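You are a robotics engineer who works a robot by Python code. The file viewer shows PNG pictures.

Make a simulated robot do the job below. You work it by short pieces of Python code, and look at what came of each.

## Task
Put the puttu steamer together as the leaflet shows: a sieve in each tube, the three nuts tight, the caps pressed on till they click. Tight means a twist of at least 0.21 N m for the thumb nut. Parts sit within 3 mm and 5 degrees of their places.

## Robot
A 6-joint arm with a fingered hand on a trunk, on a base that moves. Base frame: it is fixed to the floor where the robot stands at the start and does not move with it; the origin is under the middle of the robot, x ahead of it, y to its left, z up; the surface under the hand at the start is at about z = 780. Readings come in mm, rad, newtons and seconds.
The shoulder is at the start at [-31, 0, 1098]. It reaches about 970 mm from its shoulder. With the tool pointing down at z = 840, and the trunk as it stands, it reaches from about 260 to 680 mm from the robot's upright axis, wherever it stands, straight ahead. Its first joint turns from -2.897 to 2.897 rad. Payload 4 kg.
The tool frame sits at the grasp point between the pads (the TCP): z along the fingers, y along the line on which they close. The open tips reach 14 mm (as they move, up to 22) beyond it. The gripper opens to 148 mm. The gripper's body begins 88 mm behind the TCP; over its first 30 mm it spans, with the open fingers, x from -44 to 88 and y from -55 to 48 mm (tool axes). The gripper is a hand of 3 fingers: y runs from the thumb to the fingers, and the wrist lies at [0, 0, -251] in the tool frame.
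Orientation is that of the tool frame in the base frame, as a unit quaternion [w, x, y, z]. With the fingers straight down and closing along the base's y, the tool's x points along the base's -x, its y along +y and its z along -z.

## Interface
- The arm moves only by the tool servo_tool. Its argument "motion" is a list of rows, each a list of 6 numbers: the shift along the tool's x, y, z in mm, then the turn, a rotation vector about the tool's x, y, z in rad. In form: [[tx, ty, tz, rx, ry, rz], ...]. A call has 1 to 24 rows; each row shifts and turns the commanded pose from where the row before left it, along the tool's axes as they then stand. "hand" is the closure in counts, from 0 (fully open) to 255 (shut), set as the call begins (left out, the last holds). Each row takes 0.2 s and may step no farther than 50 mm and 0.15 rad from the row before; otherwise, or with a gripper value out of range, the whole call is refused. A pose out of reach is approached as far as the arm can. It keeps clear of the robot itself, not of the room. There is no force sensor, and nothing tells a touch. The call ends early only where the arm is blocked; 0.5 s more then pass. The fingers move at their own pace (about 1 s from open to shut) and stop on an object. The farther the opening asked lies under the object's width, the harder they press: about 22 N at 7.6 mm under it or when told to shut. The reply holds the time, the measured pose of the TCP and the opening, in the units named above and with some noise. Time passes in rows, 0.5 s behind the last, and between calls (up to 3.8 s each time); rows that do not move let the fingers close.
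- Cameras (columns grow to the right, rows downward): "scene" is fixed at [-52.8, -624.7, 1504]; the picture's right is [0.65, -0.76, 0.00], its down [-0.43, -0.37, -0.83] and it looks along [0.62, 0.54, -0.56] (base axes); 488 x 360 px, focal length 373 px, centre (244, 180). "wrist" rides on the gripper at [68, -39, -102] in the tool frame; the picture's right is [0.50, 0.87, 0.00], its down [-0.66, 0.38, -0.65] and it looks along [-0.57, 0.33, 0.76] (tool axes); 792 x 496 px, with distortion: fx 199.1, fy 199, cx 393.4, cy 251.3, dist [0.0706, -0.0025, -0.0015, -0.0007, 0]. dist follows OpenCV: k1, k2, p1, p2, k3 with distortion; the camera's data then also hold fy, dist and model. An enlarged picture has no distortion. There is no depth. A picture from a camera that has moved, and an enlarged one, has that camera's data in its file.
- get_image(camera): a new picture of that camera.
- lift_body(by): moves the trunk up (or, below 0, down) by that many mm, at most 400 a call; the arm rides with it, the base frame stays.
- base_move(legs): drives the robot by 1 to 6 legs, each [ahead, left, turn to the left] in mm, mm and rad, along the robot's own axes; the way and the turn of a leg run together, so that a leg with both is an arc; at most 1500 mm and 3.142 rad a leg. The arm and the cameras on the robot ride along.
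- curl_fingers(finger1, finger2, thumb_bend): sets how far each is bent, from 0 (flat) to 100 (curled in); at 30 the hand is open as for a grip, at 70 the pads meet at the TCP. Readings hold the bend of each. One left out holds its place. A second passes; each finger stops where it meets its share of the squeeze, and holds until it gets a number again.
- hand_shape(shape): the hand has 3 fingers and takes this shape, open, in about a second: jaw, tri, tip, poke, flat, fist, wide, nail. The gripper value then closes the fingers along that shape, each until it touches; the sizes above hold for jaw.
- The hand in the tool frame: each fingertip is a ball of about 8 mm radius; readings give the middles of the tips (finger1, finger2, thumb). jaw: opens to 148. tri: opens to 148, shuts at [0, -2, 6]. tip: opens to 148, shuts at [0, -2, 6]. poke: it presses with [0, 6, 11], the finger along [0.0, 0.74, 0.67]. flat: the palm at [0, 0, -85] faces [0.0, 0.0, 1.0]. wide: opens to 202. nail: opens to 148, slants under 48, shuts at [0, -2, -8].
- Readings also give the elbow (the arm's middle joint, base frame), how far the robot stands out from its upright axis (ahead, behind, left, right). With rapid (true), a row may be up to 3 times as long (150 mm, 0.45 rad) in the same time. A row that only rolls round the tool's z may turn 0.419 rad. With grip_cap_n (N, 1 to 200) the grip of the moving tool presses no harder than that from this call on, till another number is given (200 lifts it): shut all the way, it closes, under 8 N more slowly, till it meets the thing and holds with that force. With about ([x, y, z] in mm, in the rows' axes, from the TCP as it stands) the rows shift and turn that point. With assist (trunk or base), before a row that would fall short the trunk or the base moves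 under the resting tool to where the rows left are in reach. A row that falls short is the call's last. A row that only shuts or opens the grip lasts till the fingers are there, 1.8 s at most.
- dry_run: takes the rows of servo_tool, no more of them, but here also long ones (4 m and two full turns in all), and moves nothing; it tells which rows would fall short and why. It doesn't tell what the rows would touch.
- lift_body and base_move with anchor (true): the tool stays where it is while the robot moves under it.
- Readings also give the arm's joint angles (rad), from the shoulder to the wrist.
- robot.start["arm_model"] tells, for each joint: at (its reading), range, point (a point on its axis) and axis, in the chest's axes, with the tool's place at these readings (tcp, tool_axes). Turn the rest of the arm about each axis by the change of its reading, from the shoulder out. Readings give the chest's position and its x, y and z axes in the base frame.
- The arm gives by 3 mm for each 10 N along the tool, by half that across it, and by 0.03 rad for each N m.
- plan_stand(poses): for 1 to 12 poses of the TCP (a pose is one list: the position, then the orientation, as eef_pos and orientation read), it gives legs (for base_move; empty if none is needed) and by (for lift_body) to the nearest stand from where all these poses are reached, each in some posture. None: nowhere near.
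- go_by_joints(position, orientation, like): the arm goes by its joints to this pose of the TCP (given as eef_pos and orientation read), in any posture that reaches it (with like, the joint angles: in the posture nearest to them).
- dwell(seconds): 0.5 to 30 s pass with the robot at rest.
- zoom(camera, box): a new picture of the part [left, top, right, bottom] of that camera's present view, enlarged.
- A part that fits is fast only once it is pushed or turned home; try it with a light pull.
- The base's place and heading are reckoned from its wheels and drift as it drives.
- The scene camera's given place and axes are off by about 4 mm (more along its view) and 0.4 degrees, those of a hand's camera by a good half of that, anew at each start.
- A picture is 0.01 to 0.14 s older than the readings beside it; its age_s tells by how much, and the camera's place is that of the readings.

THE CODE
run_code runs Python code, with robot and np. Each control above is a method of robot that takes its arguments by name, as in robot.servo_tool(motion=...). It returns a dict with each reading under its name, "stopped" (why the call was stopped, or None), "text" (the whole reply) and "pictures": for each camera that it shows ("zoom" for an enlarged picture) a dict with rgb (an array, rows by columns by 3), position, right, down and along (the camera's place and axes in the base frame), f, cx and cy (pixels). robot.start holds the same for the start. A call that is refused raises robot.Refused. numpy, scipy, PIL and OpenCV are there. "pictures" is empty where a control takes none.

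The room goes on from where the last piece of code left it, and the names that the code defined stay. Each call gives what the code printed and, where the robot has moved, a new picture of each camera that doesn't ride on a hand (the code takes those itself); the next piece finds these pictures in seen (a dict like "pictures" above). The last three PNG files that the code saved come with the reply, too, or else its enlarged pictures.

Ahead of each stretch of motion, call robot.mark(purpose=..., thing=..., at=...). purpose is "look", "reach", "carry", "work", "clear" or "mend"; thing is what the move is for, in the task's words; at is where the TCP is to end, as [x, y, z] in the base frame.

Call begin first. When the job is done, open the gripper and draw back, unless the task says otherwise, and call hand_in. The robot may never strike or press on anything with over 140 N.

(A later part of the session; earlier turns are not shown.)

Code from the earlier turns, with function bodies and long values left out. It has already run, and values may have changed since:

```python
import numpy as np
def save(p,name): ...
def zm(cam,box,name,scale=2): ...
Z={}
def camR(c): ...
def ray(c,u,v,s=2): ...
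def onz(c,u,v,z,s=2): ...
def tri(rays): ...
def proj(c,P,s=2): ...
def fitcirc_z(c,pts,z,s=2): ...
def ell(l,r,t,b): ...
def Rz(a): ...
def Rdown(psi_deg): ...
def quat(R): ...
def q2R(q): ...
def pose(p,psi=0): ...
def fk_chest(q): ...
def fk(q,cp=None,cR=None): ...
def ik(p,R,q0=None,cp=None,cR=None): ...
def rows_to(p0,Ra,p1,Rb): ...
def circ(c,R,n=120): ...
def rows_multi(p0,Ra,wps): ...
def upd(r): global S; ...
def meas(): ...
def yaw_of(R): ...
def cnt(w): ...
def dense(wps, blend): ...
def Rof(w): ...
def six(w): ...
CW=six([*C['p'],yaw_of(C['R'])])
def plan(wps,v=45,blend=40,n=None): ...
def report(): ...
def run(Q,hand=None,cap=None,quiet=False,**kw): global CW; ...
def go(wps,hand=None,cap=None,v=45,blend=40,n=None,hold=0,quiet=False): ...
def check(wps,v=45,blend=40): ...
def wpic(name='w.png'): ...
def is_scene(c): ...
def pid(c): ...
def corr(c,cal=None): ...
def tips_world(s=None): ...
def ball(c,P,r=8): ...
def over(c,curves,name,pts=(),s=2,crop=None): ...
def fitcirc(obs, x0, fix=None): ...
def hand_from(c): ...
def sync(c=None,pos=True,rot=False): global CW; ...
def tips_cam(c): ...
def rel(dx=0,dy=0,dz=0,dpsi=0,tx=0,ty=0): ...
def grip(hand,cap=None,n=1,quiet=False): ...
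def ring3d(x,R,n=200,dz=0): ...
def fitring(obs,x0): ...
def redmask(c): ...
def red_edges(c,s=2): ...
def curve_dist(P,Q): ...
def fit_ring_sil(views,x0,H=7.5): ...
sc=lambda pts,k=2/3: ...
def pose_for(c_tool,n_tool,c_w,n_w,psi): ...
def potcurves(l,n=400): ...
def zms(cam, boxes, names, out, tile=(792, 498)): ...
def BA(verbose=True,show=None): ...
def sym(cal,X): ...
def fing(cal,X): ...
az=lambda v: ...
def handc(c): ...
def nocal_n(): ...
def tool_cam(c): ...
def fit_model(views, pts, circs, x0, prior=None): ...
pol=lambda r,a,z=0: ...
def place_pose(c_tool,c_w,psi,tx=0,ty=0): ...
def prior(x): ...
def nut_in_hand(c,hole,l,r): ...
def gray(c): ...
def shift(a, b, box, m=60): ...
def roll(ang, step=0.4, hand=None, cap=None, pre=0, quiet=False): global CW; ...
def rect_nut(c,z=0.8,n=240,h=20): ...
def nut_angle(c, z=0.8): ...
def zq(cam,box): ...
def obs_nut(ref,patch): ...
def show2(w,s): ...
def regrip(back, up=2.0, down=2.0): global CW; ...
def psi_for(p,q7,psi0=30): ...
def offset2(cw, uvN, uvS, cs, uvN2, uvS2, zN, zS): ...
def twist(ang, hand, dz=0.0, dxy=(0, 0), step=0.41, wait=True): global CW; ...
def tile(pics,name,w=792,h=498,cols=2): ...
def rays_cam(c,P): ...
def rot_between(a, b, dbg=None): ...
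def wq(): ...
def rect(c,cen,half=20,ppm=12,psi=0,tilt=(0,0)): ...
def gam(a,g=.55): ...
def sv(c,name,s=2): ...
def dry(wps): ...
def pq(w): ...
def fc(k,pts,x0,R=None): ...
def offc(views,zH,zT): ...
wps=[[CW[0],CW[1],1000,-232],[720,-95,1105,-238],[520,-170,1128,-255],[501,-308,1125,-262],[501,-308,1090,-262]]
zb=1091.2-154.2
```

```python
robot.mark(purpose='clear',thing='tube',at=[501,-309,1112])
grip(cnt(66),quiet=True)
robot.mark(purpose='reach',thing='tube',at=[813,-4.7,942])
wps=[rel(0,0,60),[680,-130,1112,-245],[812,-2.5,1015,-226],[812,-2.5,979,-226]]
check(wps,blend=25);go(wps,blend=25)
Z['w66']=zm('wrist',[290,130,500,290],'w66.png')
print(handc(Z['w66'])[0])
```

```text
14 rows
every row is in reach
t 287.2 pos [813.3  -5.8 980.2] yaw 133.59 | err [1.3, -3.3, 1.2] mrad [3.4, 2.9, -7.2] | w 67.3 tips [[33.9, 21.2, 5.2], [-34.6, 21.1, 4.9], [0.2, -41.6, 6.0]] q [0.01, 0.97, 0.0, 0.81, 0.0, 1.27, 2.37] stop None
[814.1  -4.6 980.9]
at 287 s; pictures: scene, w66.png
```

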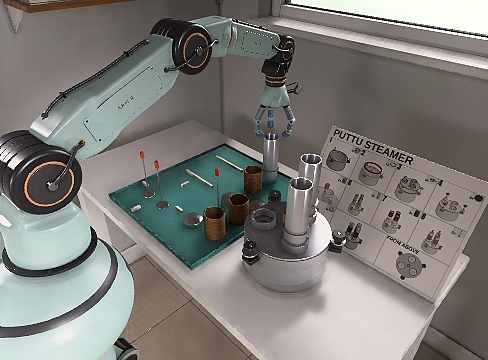

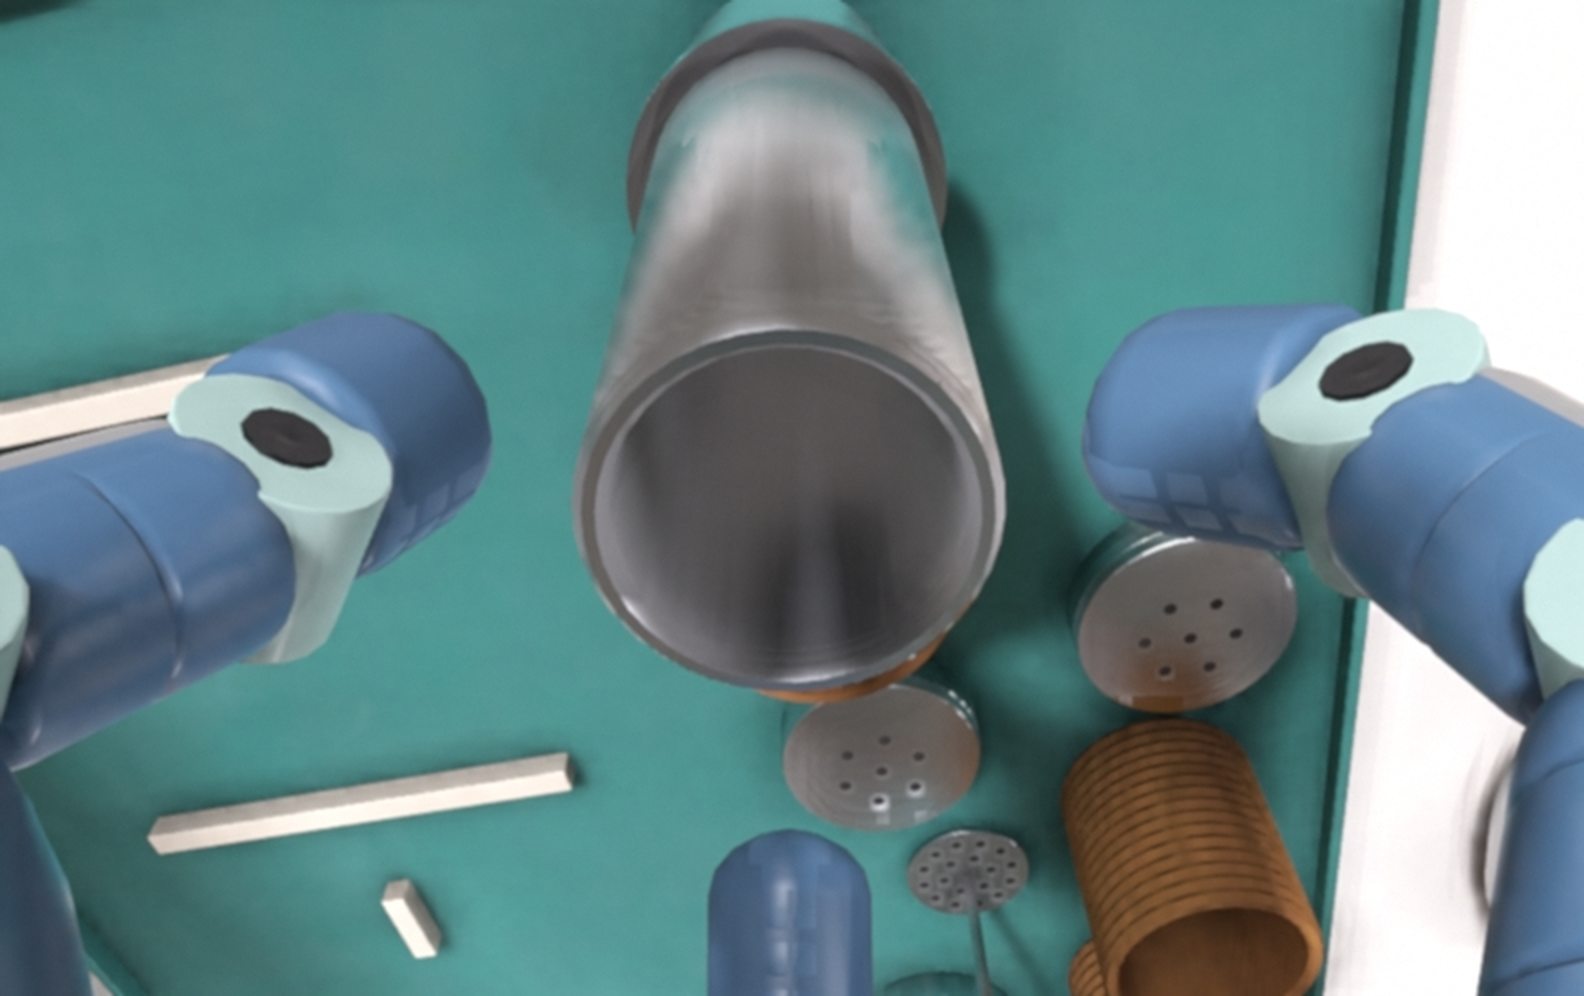

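```python
ph,Rh=handc(Z['w66']);zh=.5*(ph[2]+meas()[0][2])
T=fc('w66',[(583,508),(995,508),(789,329),(789,688)],[812,-5,956.2+ph[2]-zh]);d=T[0][:2]-ph[:2];print(T,d)
print('cap3',onz(corr(Z['w66']),1190,638,806),'cap2',onz(corr(Z['w66']),882,771,806))
go([rel(d[0],d[1],-10),rel(d[0],d[1],941.7-zh)],v=22,blend=8,quiet=True)
grip(255)
Z['w67']=zq('wrist',[290,110,500,310]);zg=.5*(handc(Z['w67'])[0][2]+meas()[0][2]);print(zg)
wps=[[CW[0],CW[1],1045,-226],[700,-70,1108,-228],[516,-205.5,1112,-228],[516,-205.5,1090,-228]]
check(wps,blend=28)
```

```text
(array([813.8,  -4.5, 956.5,  23.5]), 0.0) [-0.3  0.1]
cap3 [662.9 -73.7 806. ] cap2 [639.4  17.2 806. ]
t 289.6 pos [812.7  -6.2 940.8] yaw 133.59 | err [1.01, -3.77, 0.64] mrad [2.6, 1.1, -7.2] | w 45.6 tips [[26.6, 14.5, 4.4], [-25.9, 15.5, 4.7], [0.1, -28.6, 4.2]] q [0.01, 1.01, 0.0, 0.84, 0.0, 1.19, 2.37] stop None
940.519305999034
13 rows
every row is in reach
at 290 s; pictures: scene, 651_zoom.png
```

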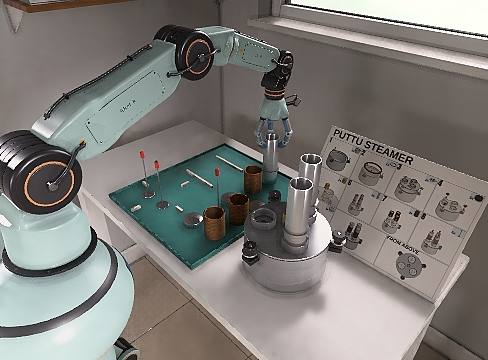

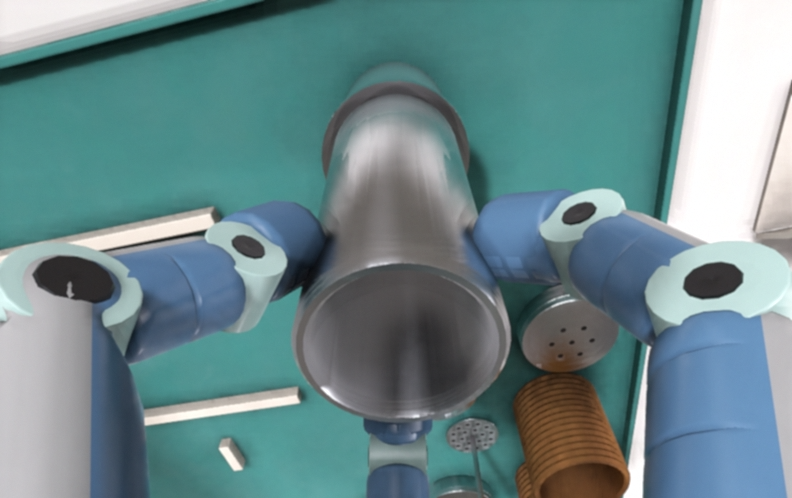

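```python
robot.mark(purpose='carry',thing='tube',at=[516,-207,1060])
go(wps,blend=28,v=42)
Z['w68']=zm('wrist',[340,90,450,170],'w68.png');Z['s68']=zm('scene',[242,192,288,233],'s68.png')
print(handc(Z['w68'])[0])
```

```text
t 292.7 pos [ 514.4 -206.  1088.6] yaw 131.69 | err [-1.6, -0.5, -1.4] mrad [4.5, 0.2, -5.4] | w 45.3 tips [[26.6, 14.5, 4.4], [-26.2, 14.7, 5.2], [0.1, -28.6, 4.2]] q [0.51, 0.18, 0.0, 1.9, 0.06, 0.98, 1.87] stop None
[ 515.9 -206.1 1090.1]
at 293 s; pictures: scene, w68.png, s68.png
```

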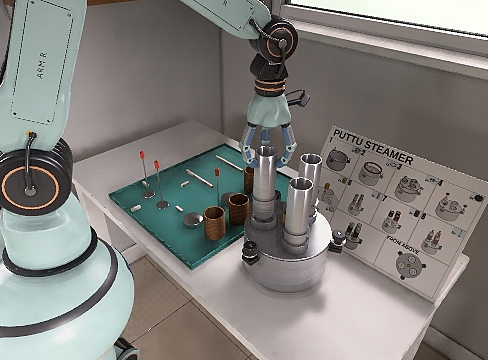

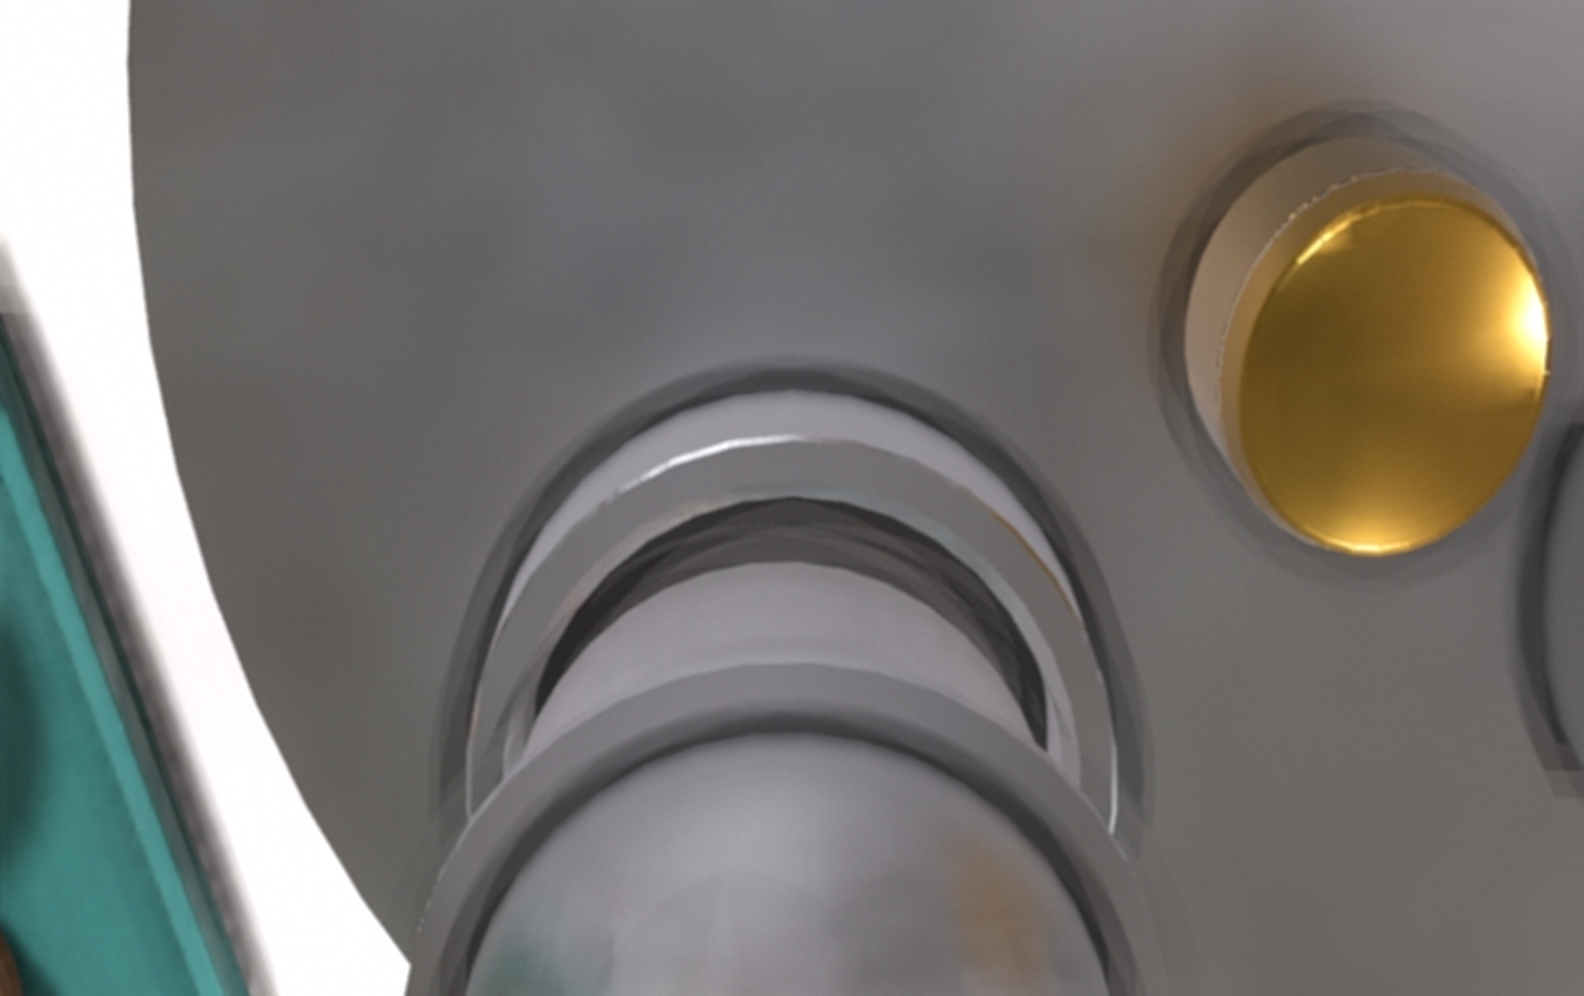

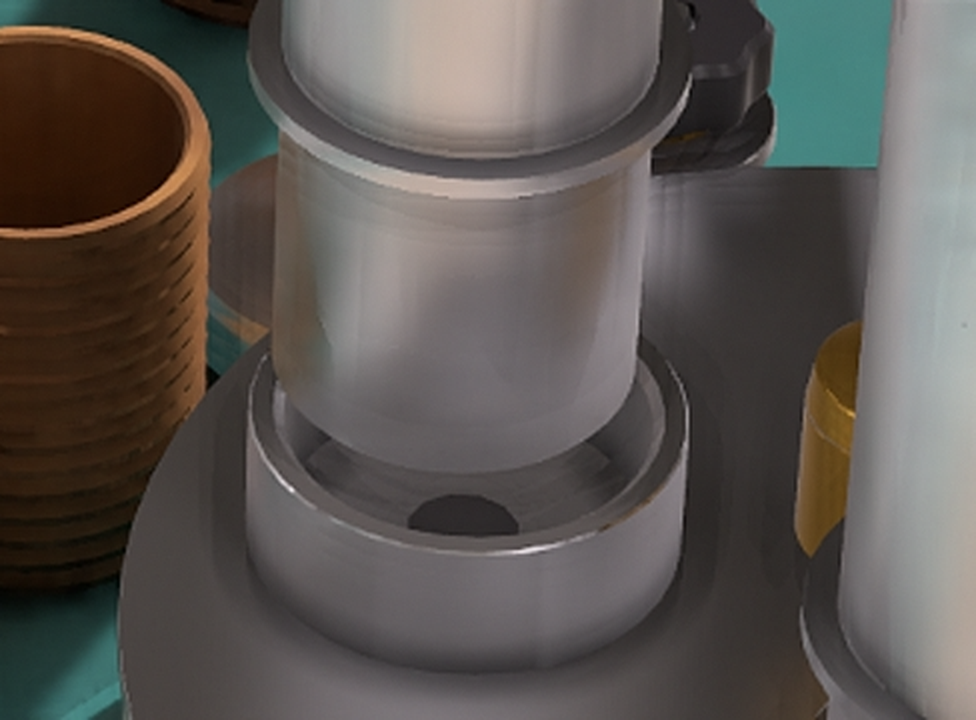

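```python
zb=1089.4-154.5
mv=offc([('w68',[(785,561),(650,595),(560,683),(920,597),(1010,690)],[(795,437),(620,490),(530,578),(468,770),(1116,770),(1062,592),(950,478)]),
 ('s68',[(275,375),(330,436),(460,473),(570,449),(634,385)],[(249,405),(690,410),(480,553),(292,490),(380,538),(620,519),(268,345),(660,348)])],zb+2,926)
print('flange',fitcirc([(Z['w68'],[(790,662),(600,712),(470,826),(420,925),(980,710),(1120,850),(1160,950)]),(Z['s68'],[(248,50),(692,58),(480,181),(330,150),(620,153)])],[516,-207,zb+55,29]))
```

```text
w68 held [197739.3 -68654.8    936.9 208745.2] target [202262.1 -69178.6    926.  213191.7]
s68 held [ 514.8 -205.4  936.9   25.1] target [ 517.7 -206.2  926.    30.6]
move [1088.7  678.7]
flange (array([ 514.4, -205.8,  989.5,   29.6]), array([ 0. , -0.1,  0. , -0. ,  0.2,  0.1, -0.1, -0.1, -0.1, -0.3,  0.3,  0. ]))
at 293 s; pictures: none, as the robot has not moved
```

```python
def fc(k,pts,x0,R=None):
    c=corr(Z[k]);P=np.array([onz(c,u,v,x0[2])[:2] for u,v in pts]);m=P.mean(0);Q=P-m
    s=np.linalg.lstsq(np.c_[2*Q,np.ones(len(Q))],(Q**2).sum(1),rcond=None)[0];r0=np.sqrt(s[2]+s[0]**2+s[1]**2)
    fx={2:x0[2]}
    if R: fx[3]=R
    x,e=fitcirc([(Z[k],pts)],[*(s[:2]+m),x0[2],R or r0],fix=fx);return x,float(np.abs(e).max())
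mv=offc([('w68',[(785,561),(650,595),(560,683),(920,597),(1010,690)],[(795,437),(620,490),(530,578),(468,770),(1116,770),(1062,592),(950,478)]),
 ('s68',[(275,375),(330,436),(460,473),(570,449),(634,385)],[(249,405),(690,410),(480,553),(292,490),(380,538),(620,519),(268,345),(660,348)])],zb+2,926)
```

```text
w68 held [ 514.9 -205.8  936.9   24.7] target [ 516.  -207.1  926.    30.4]
s68 held [ 514.8 -205.4  936.9   25.1] target [ 517.7 -206.2  926.    30.6]
move [ 1.9 -1.5]
at 293 s; pictures: none, as the robot has not moved
```

```python
go([rel(1.7,-1.4,-3),rel(1.7,-1.4,-(zb-905.0)-2.5)],v=9,blend=3)
Z['w69']=zq('wrist',[340,90,450,170]);Z['s69']=zm('scene',[242,192,288,233],'s69.png')
print(shift(Z['w68'],Z['w69'],(500,680,1100,900)),shift(Z['s68'],Z['s69'],(260,80,680,210),m=110),handc(Z['w69'])[0])
print(proj(corr(Z['s69']),[[514.4,-205.8,989.5],[516.2,-207.2,959.5]]))
Z['s69b']=zm('scene',[196,160,276,250],'s69b.png')
```

```text
t 293.9 pos [ 517.6 -208.4 1058.7] yaw 131.69 | err [-0.1, -1.5, 1.1] mrad [4.5, 0.2, -5.4] | w 45.6 tips [[26.6, 14.5, 4.4], [-26.2, 14.7, 5.2], [0.1, -28.6, 4.2]] q [0.51, 0.22, 0.0, 1.94, 0.06, 0.9, 1.86] stop None
(array([0.1, 2.3], dtype=float32), 0.87) (array([  4.5, 184.4], dtype=float32), 0.9) [ 517.1 -206.6 1059.2]
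[[469.6  47.3]
 [477.3 224.3]]
at 294 s; pictures: scene, s69.png, s69b.png
```

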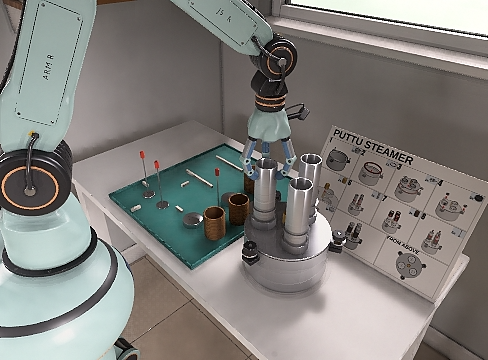

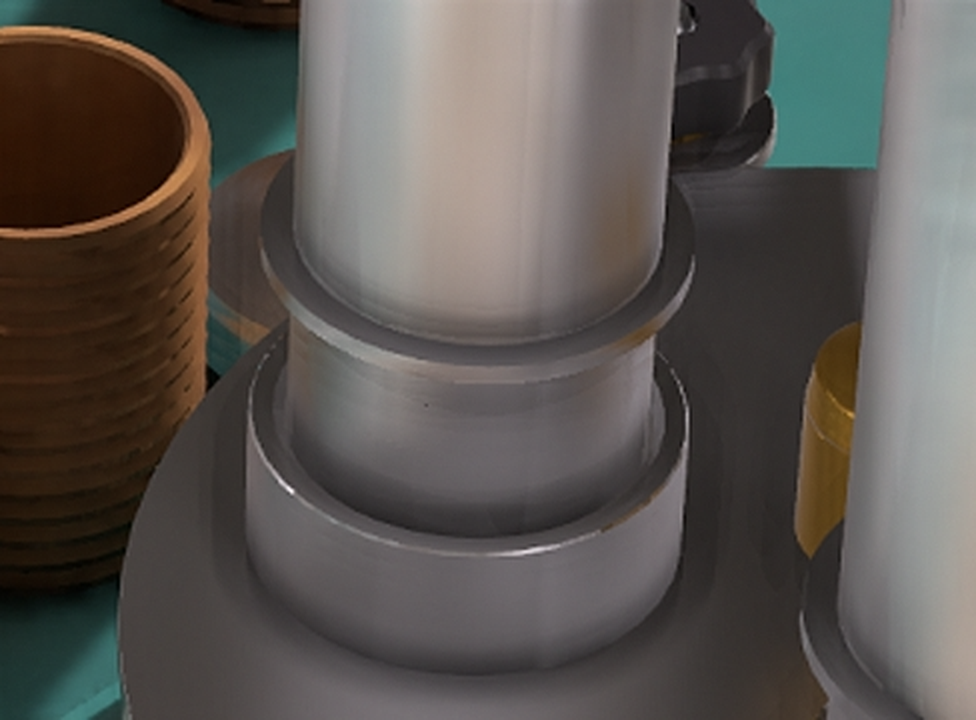

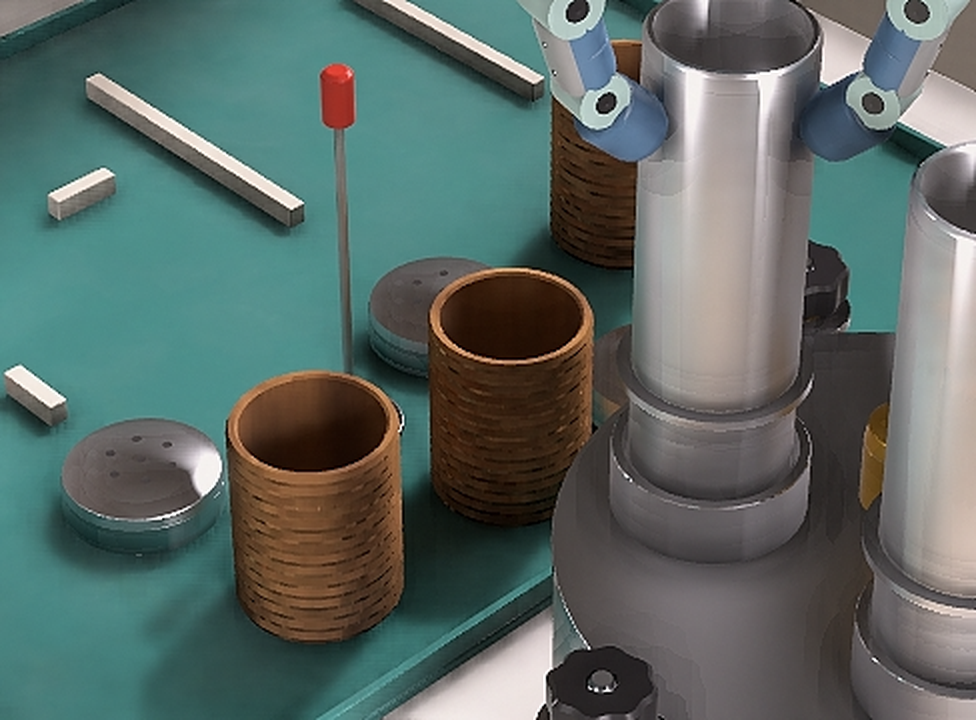

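```python
print('sl1',fc('s69b',[(229,425),(402,425),(315,370),(315,483)],[500,-50,860.6]),'sl2',fc('s69b',[(429,317),(594,317),(511,268),(511,367)],[590,-62,860.6]))
robot.mark(purpose='clear',thing='tube',at=[517,-207,1110])
grip(cnt(72),quiet=True)
robot.mark(purpose='reach',thing='sleeve',at=[500.6,-50.5,854.6])
wps=[rel(0,0,58),[500,-49,1112,-222],[500,-49,882,-222]]
check(wps,blend=28);go(wps,blend=28)
Z['w70']=zm('wrist',[290,130,500,290],'w70.png');Z['s70']=zm('scene',[238,140,336,260],'s70.png')
print(handc(Z['w70'])[0])
```

```text
sl1 (array([500.1, -51.9, 860.6,  29.9]), 0.5) sl2 (array([590.4, -61.2, 860.6,  29.5]), 0.0)
11 rows
every row is in reach
t 297.7 pos [501.  -50.6 881.8] yaw 137.80 | err [1.0, -1.6, -0.2] mrad [-0.7, -1.9, -3.5] | w 72.3 tips [[37.8, 22.3, 4.8], [-37.9, 21.7, 5.2], [0.3, -44.1, 6.0]] q [0.13, 0.47, 0.0, 2.25, 0.04, 0.32, 2.14] stop None
[501.8 -48.5 881.2]
at 298 s; pictures: scene, w70.png, s70.png
```

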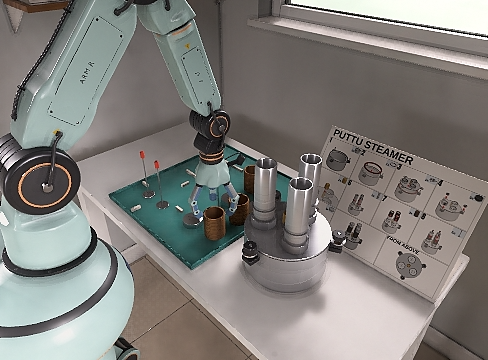

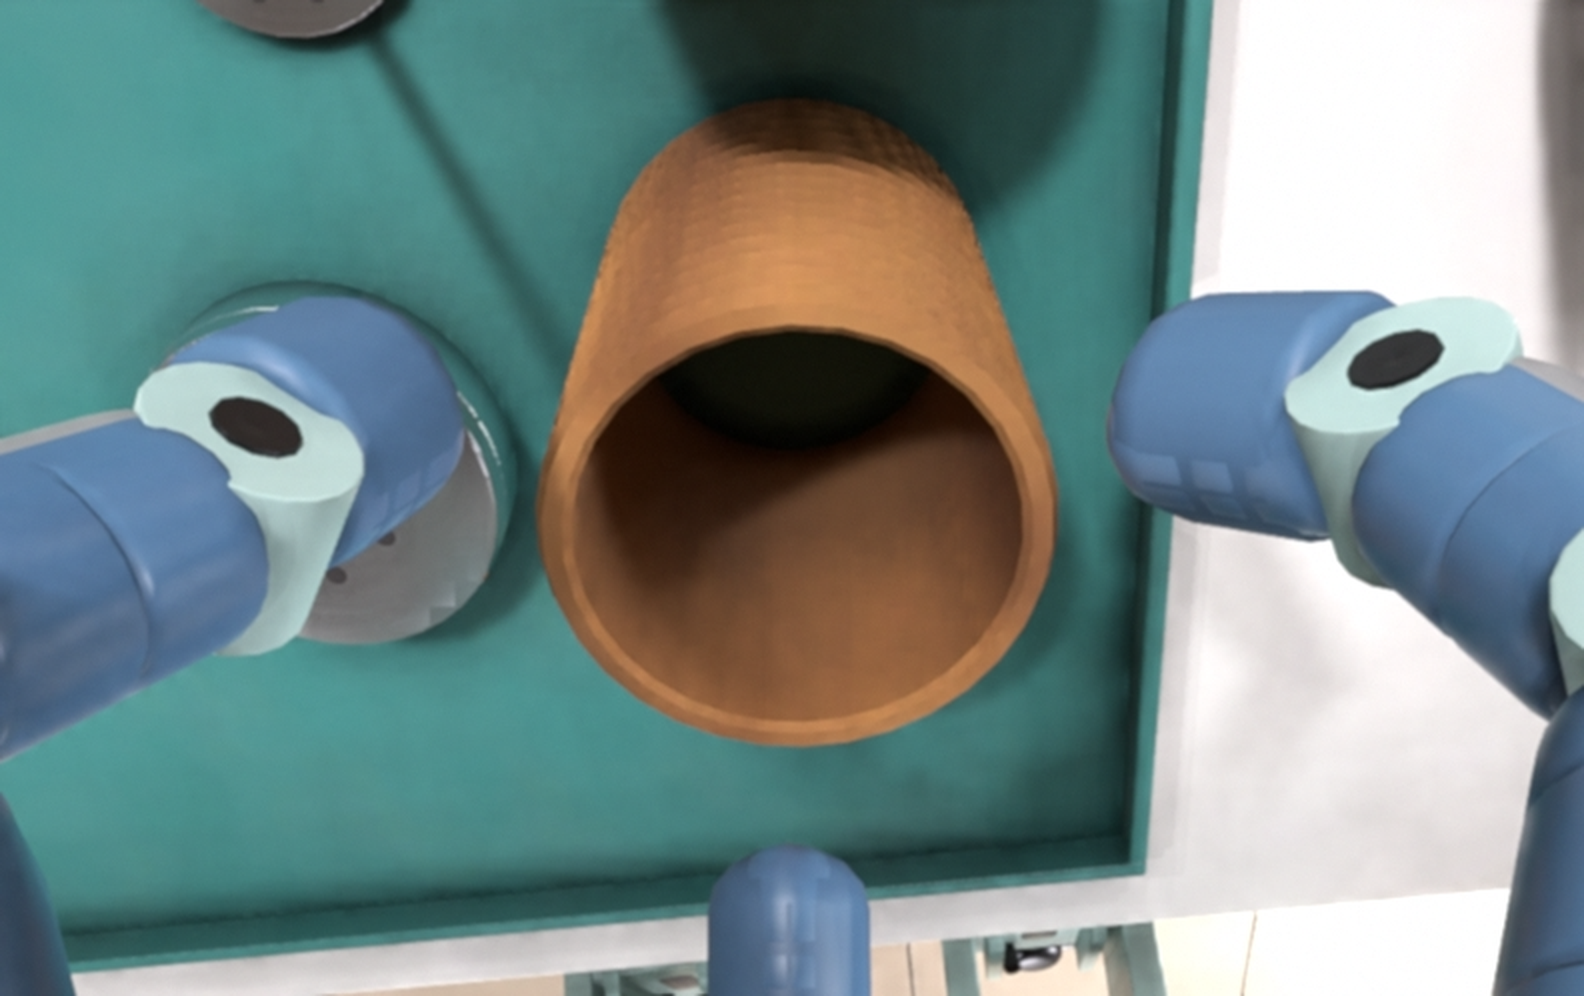

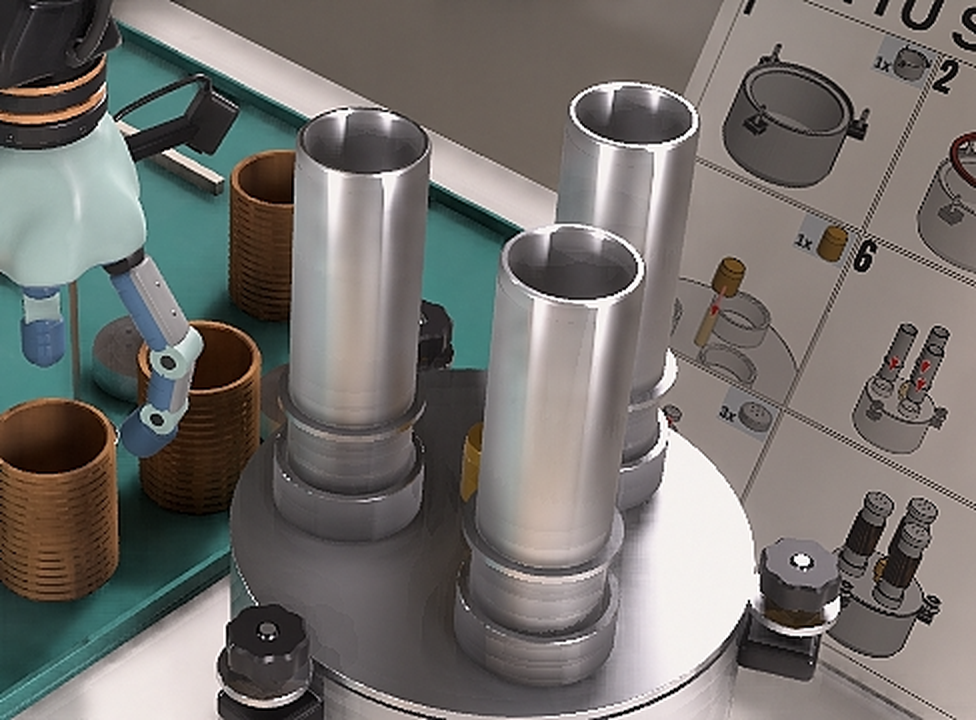

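```python
ph,Rh=handc(Z['w70']);zh=.5*(ph[2]+meas()[0][2])
print(fc('w70',[(540,515),(1056,515),(798,745),(620,684),(975,684)],[500,-50,860.6+ph[2]-zh]),fc('w70',[(574,515),(1021,515),(798,332),(798,720)],[500,-50,860+ph[2]-zh]))
for n,p in (('B',[(298,140),(431,141),(364,106),(364,174)]),('A',[(569,111),(699,117),(633,82),(634,146)]),('C',[(501,262),(645,267),(572,223),(573,307)])): print(n,fc('s70',p,[550,-260,1075.5]))
Z['lf7']=zm('scene',[374,200,418,240],'a.png');Z['lf8']=zm('scene',[410,215,462,260],'b.png');Z['lf9']=zm('scene',[315,200,365,250],'c.png')
```

```text
(array([500.4, -49.4, 860.3,  29. ]), 0.1) (array([500.4, -49.3, 859.7,  25.3]), 0.0)
B (array([ 515.7, -207.4, 1075.5,   24.2]), 0.2)
A (array([ 597.7, -271.5, 1075.5,   24. ]), 0.2)
C (array([ 498.6, -309.9, 1075.5,   24.7]), 0.5)
at 298 s; pictures: a.png, b.png, c.png
```

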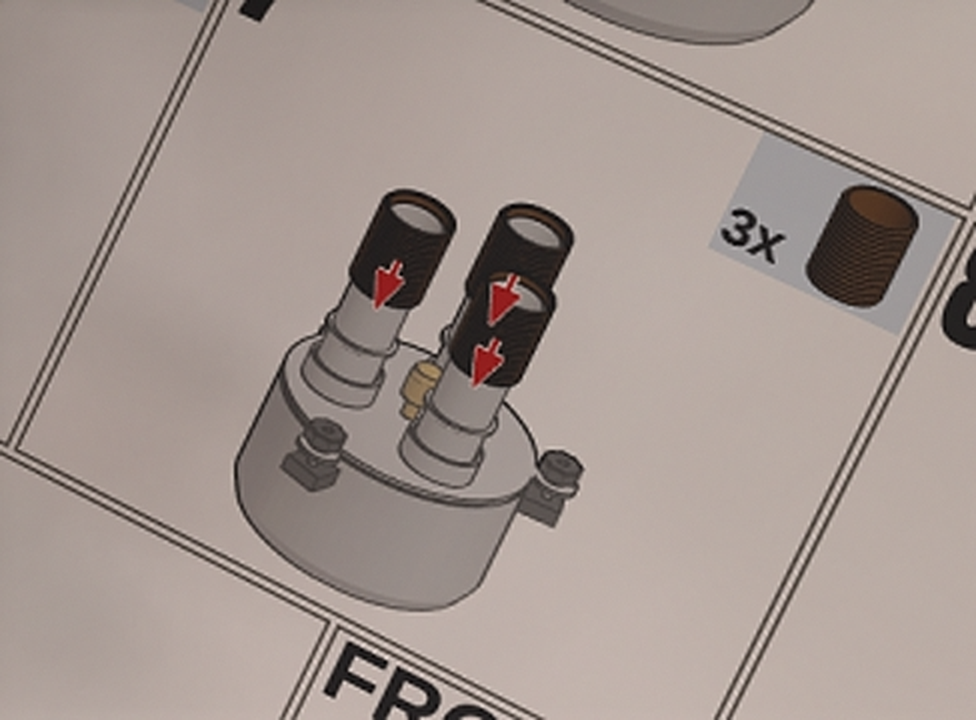

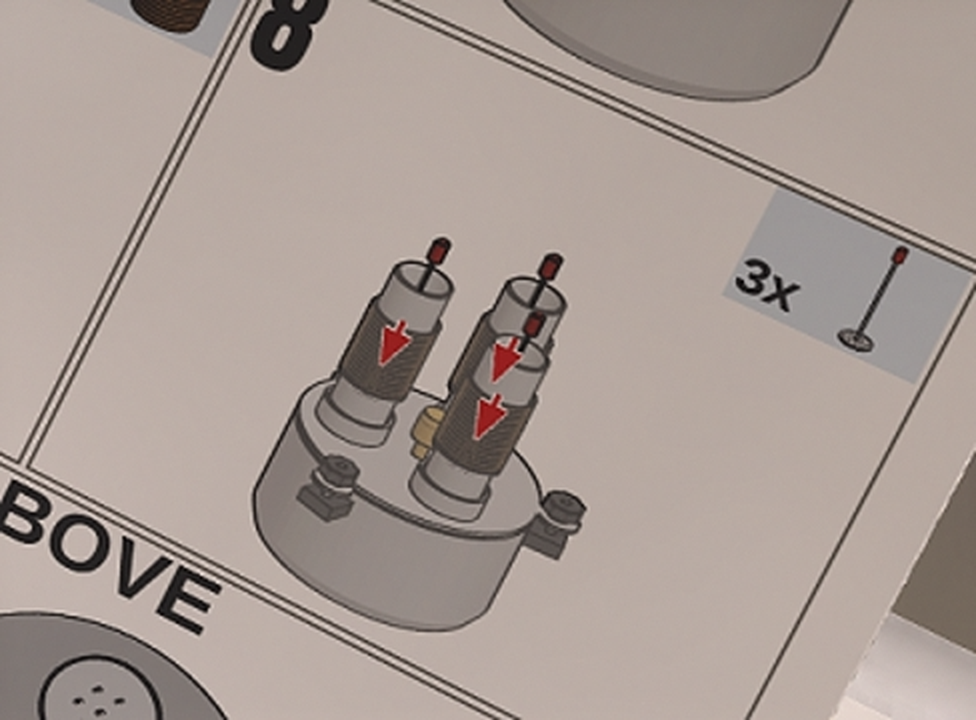

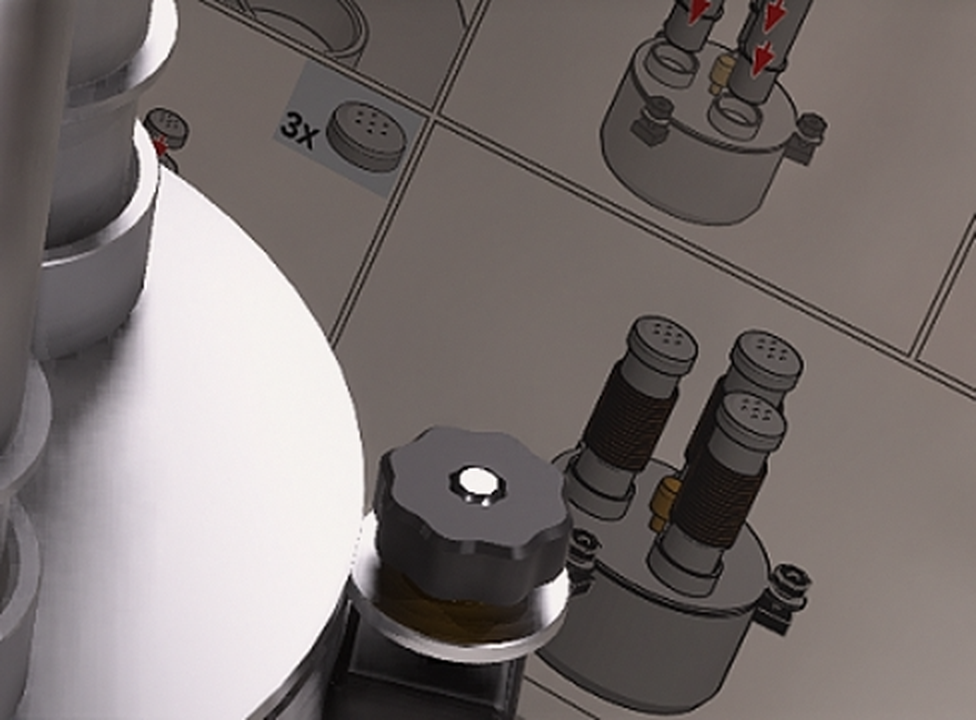

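```python
d=np.array([500.4,-49.35])-ph[:2]
go([rel(d[0],d[1],-8),rel(d[0],d[1],852.5-zh)],v=20,blend=6,quiet=True)
grip(255)
Z['w71']=zm('wrist',[290,130,500,310],'w71.png');zg=.5*(handc(Z['w71'])[0][2]+meas()[0][2]);print(zg,handc(Z['w71'])[0])
wps=[[CW[0],CW[1],960,-222],[CW[0],-90,1182,-235],[499.5,-308.5,1182,-272],[499.5,-308.5,1075.5+(zg-786)+18,-275]]
check(wps,blend=30)
```

```text
t 299.8 pos [499.5 -50.7 853.5] yaw 137.80 | err [0.86, -0.87, 0.5] mrad [-1.4, -3.7, -3.5] | w 53.7 tips [[30.3, 18.2, 5.5], [-31.3, 17.7, 4.9], [-0.7, -32.8, 5.2]] q [0.14, 0.54, 0.0, 2.25, 0.05, 0.25, 2.12] stop None
853.6852332845206 [500.9 -50.3 853.9]
14 rows
every row is in reach
at 300 s; pictures: scene, w71.png
```

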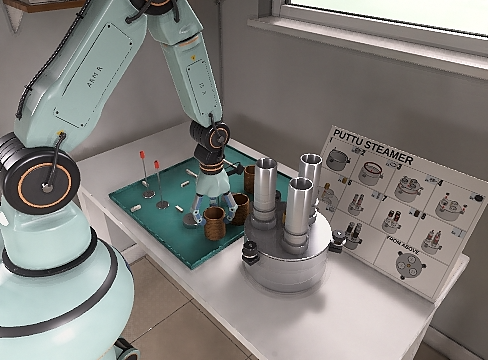

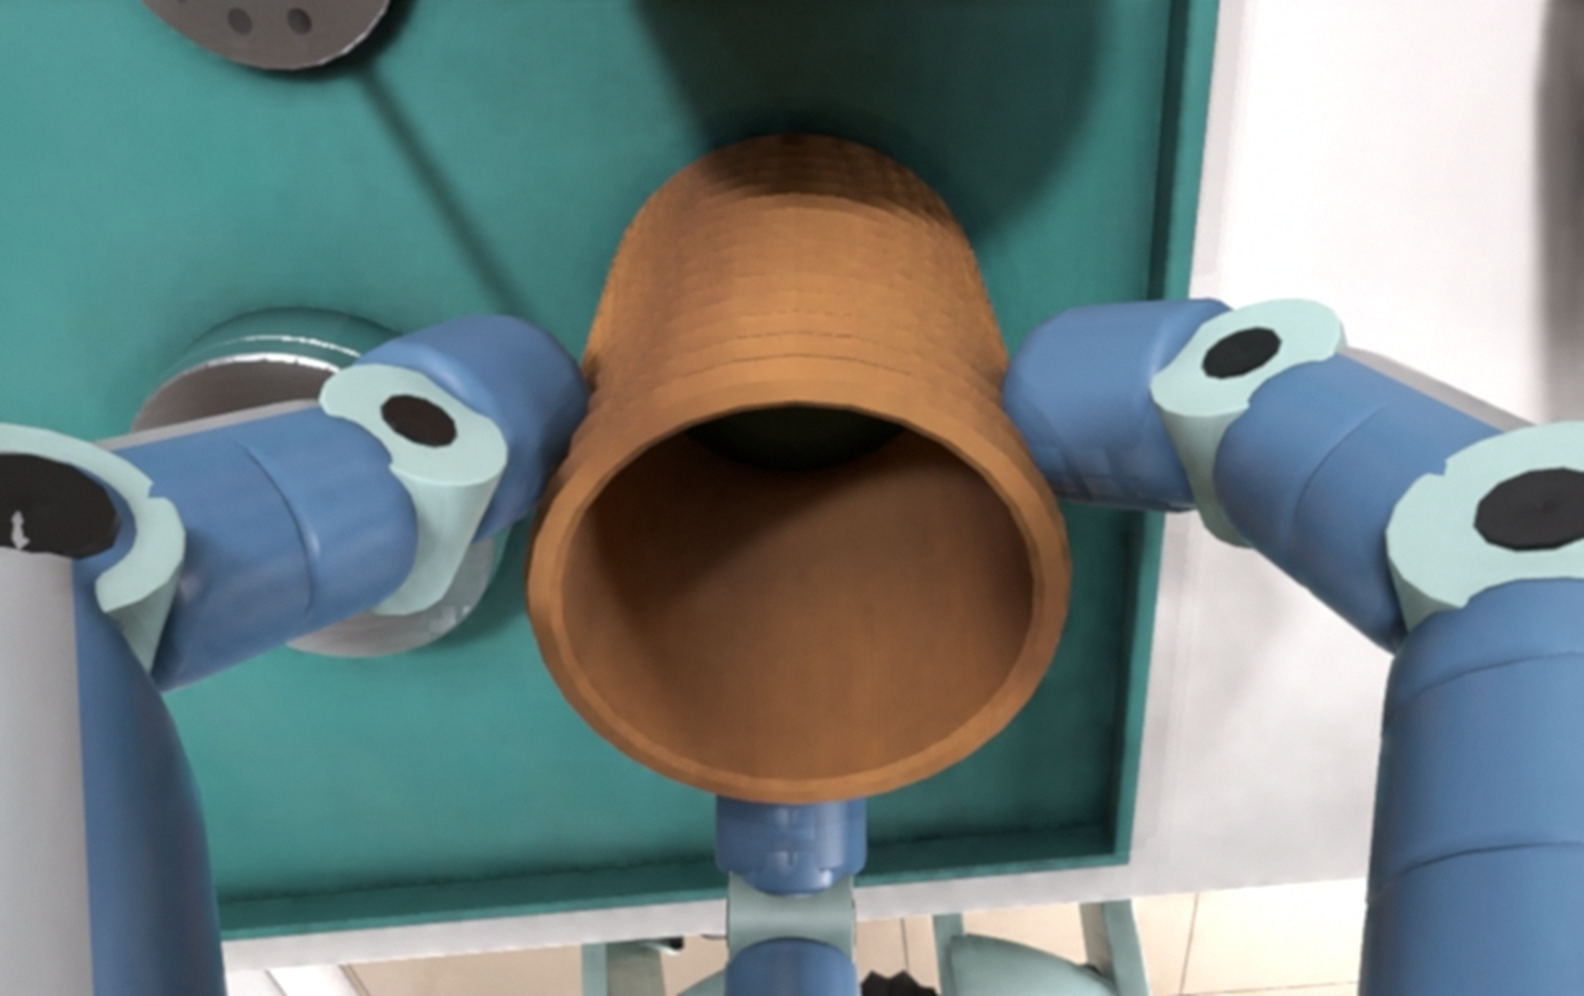

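```python
robot.mark(purpose='carry',thing='sleeve',at=[500,-310,1027])
go(wps,blend=30)
Z['w72']=zm('wrist',[310,120,480,290],'w72.png');Z['s72']=zm('scene',[276,150,330,200],'s72.png')
print(handc(Z['w72'])[0])
```

```text
t 303.1 pos [ 497.7 -310.8 1162.3] yaw 84.49 | err [-1.8, -2.3, 1.11] mrad [4.2, -1.6, -9.0] | w 53.7 tips [[28.9, 17.9, 5.0], [-29.2, 18.1, 5.1], [-0.2, -32.3, 4.6]] q [0.74, 0.23, 0.0, 1.62, 0.08, 1.22, 2.48] stop None
[ 497.2 -308.8 1161.1]
at 303 s; pictures: scene, w72.png, s72.png
```

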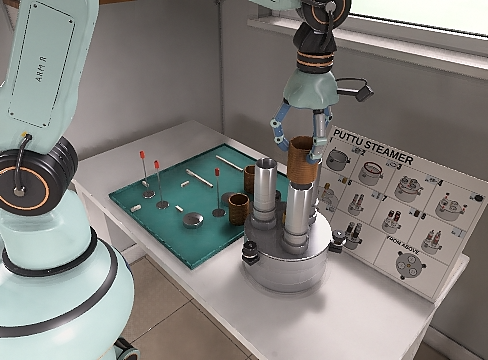

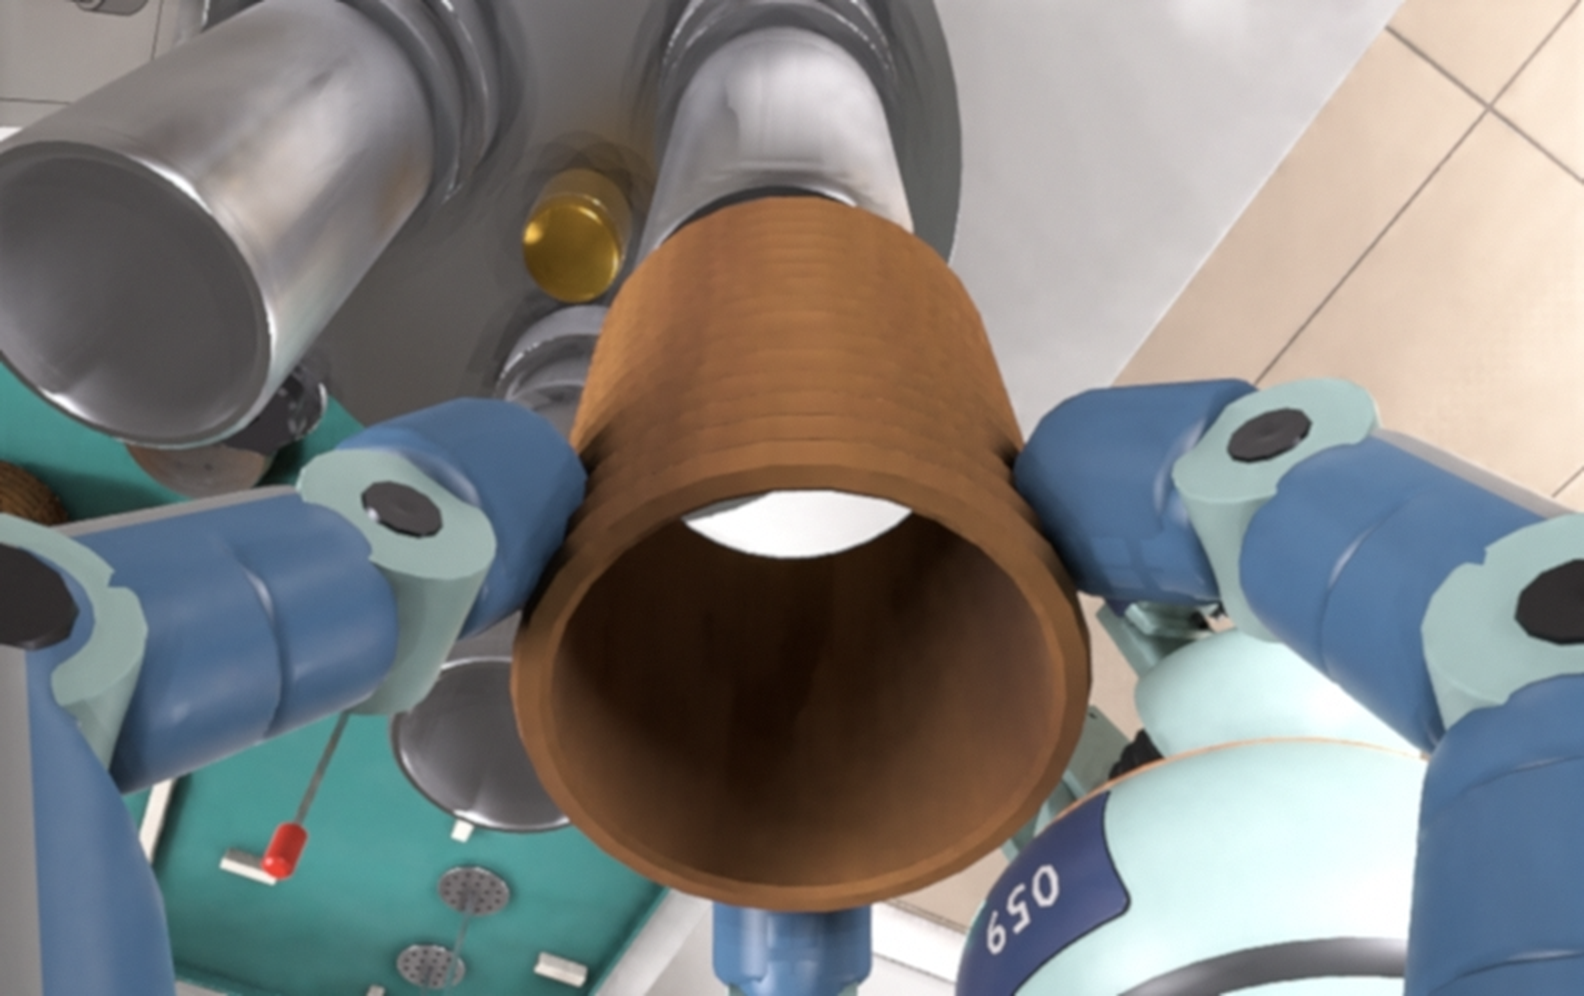

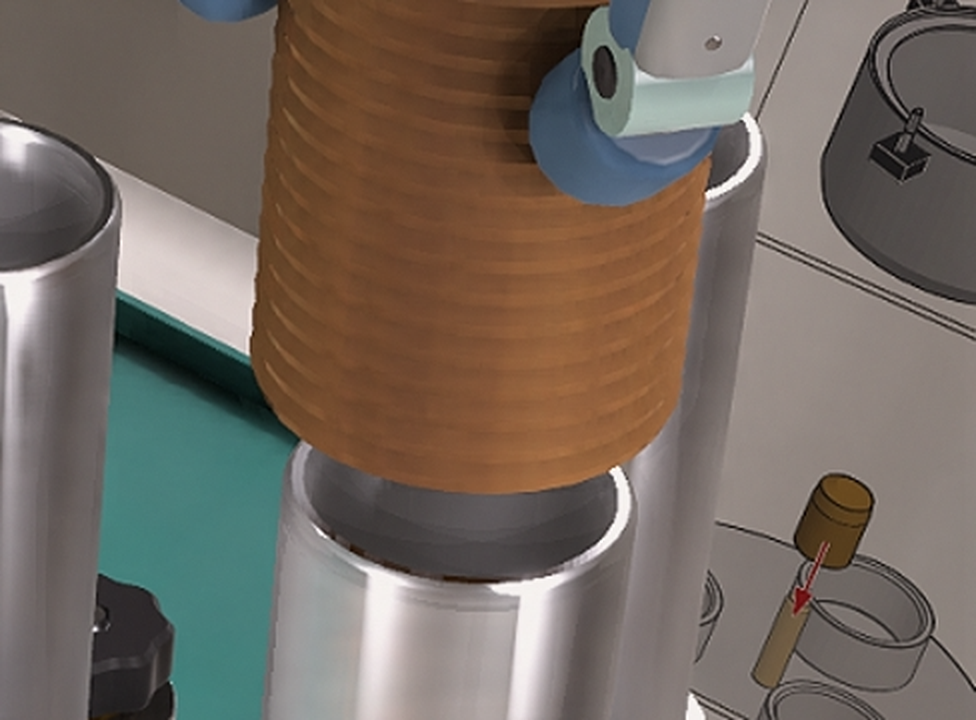

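```python
Z['w72b']=zm('wrist',[345,130,445,200],'w72b.png')
```

```text
at 303 s; pictures: w72b.png
```

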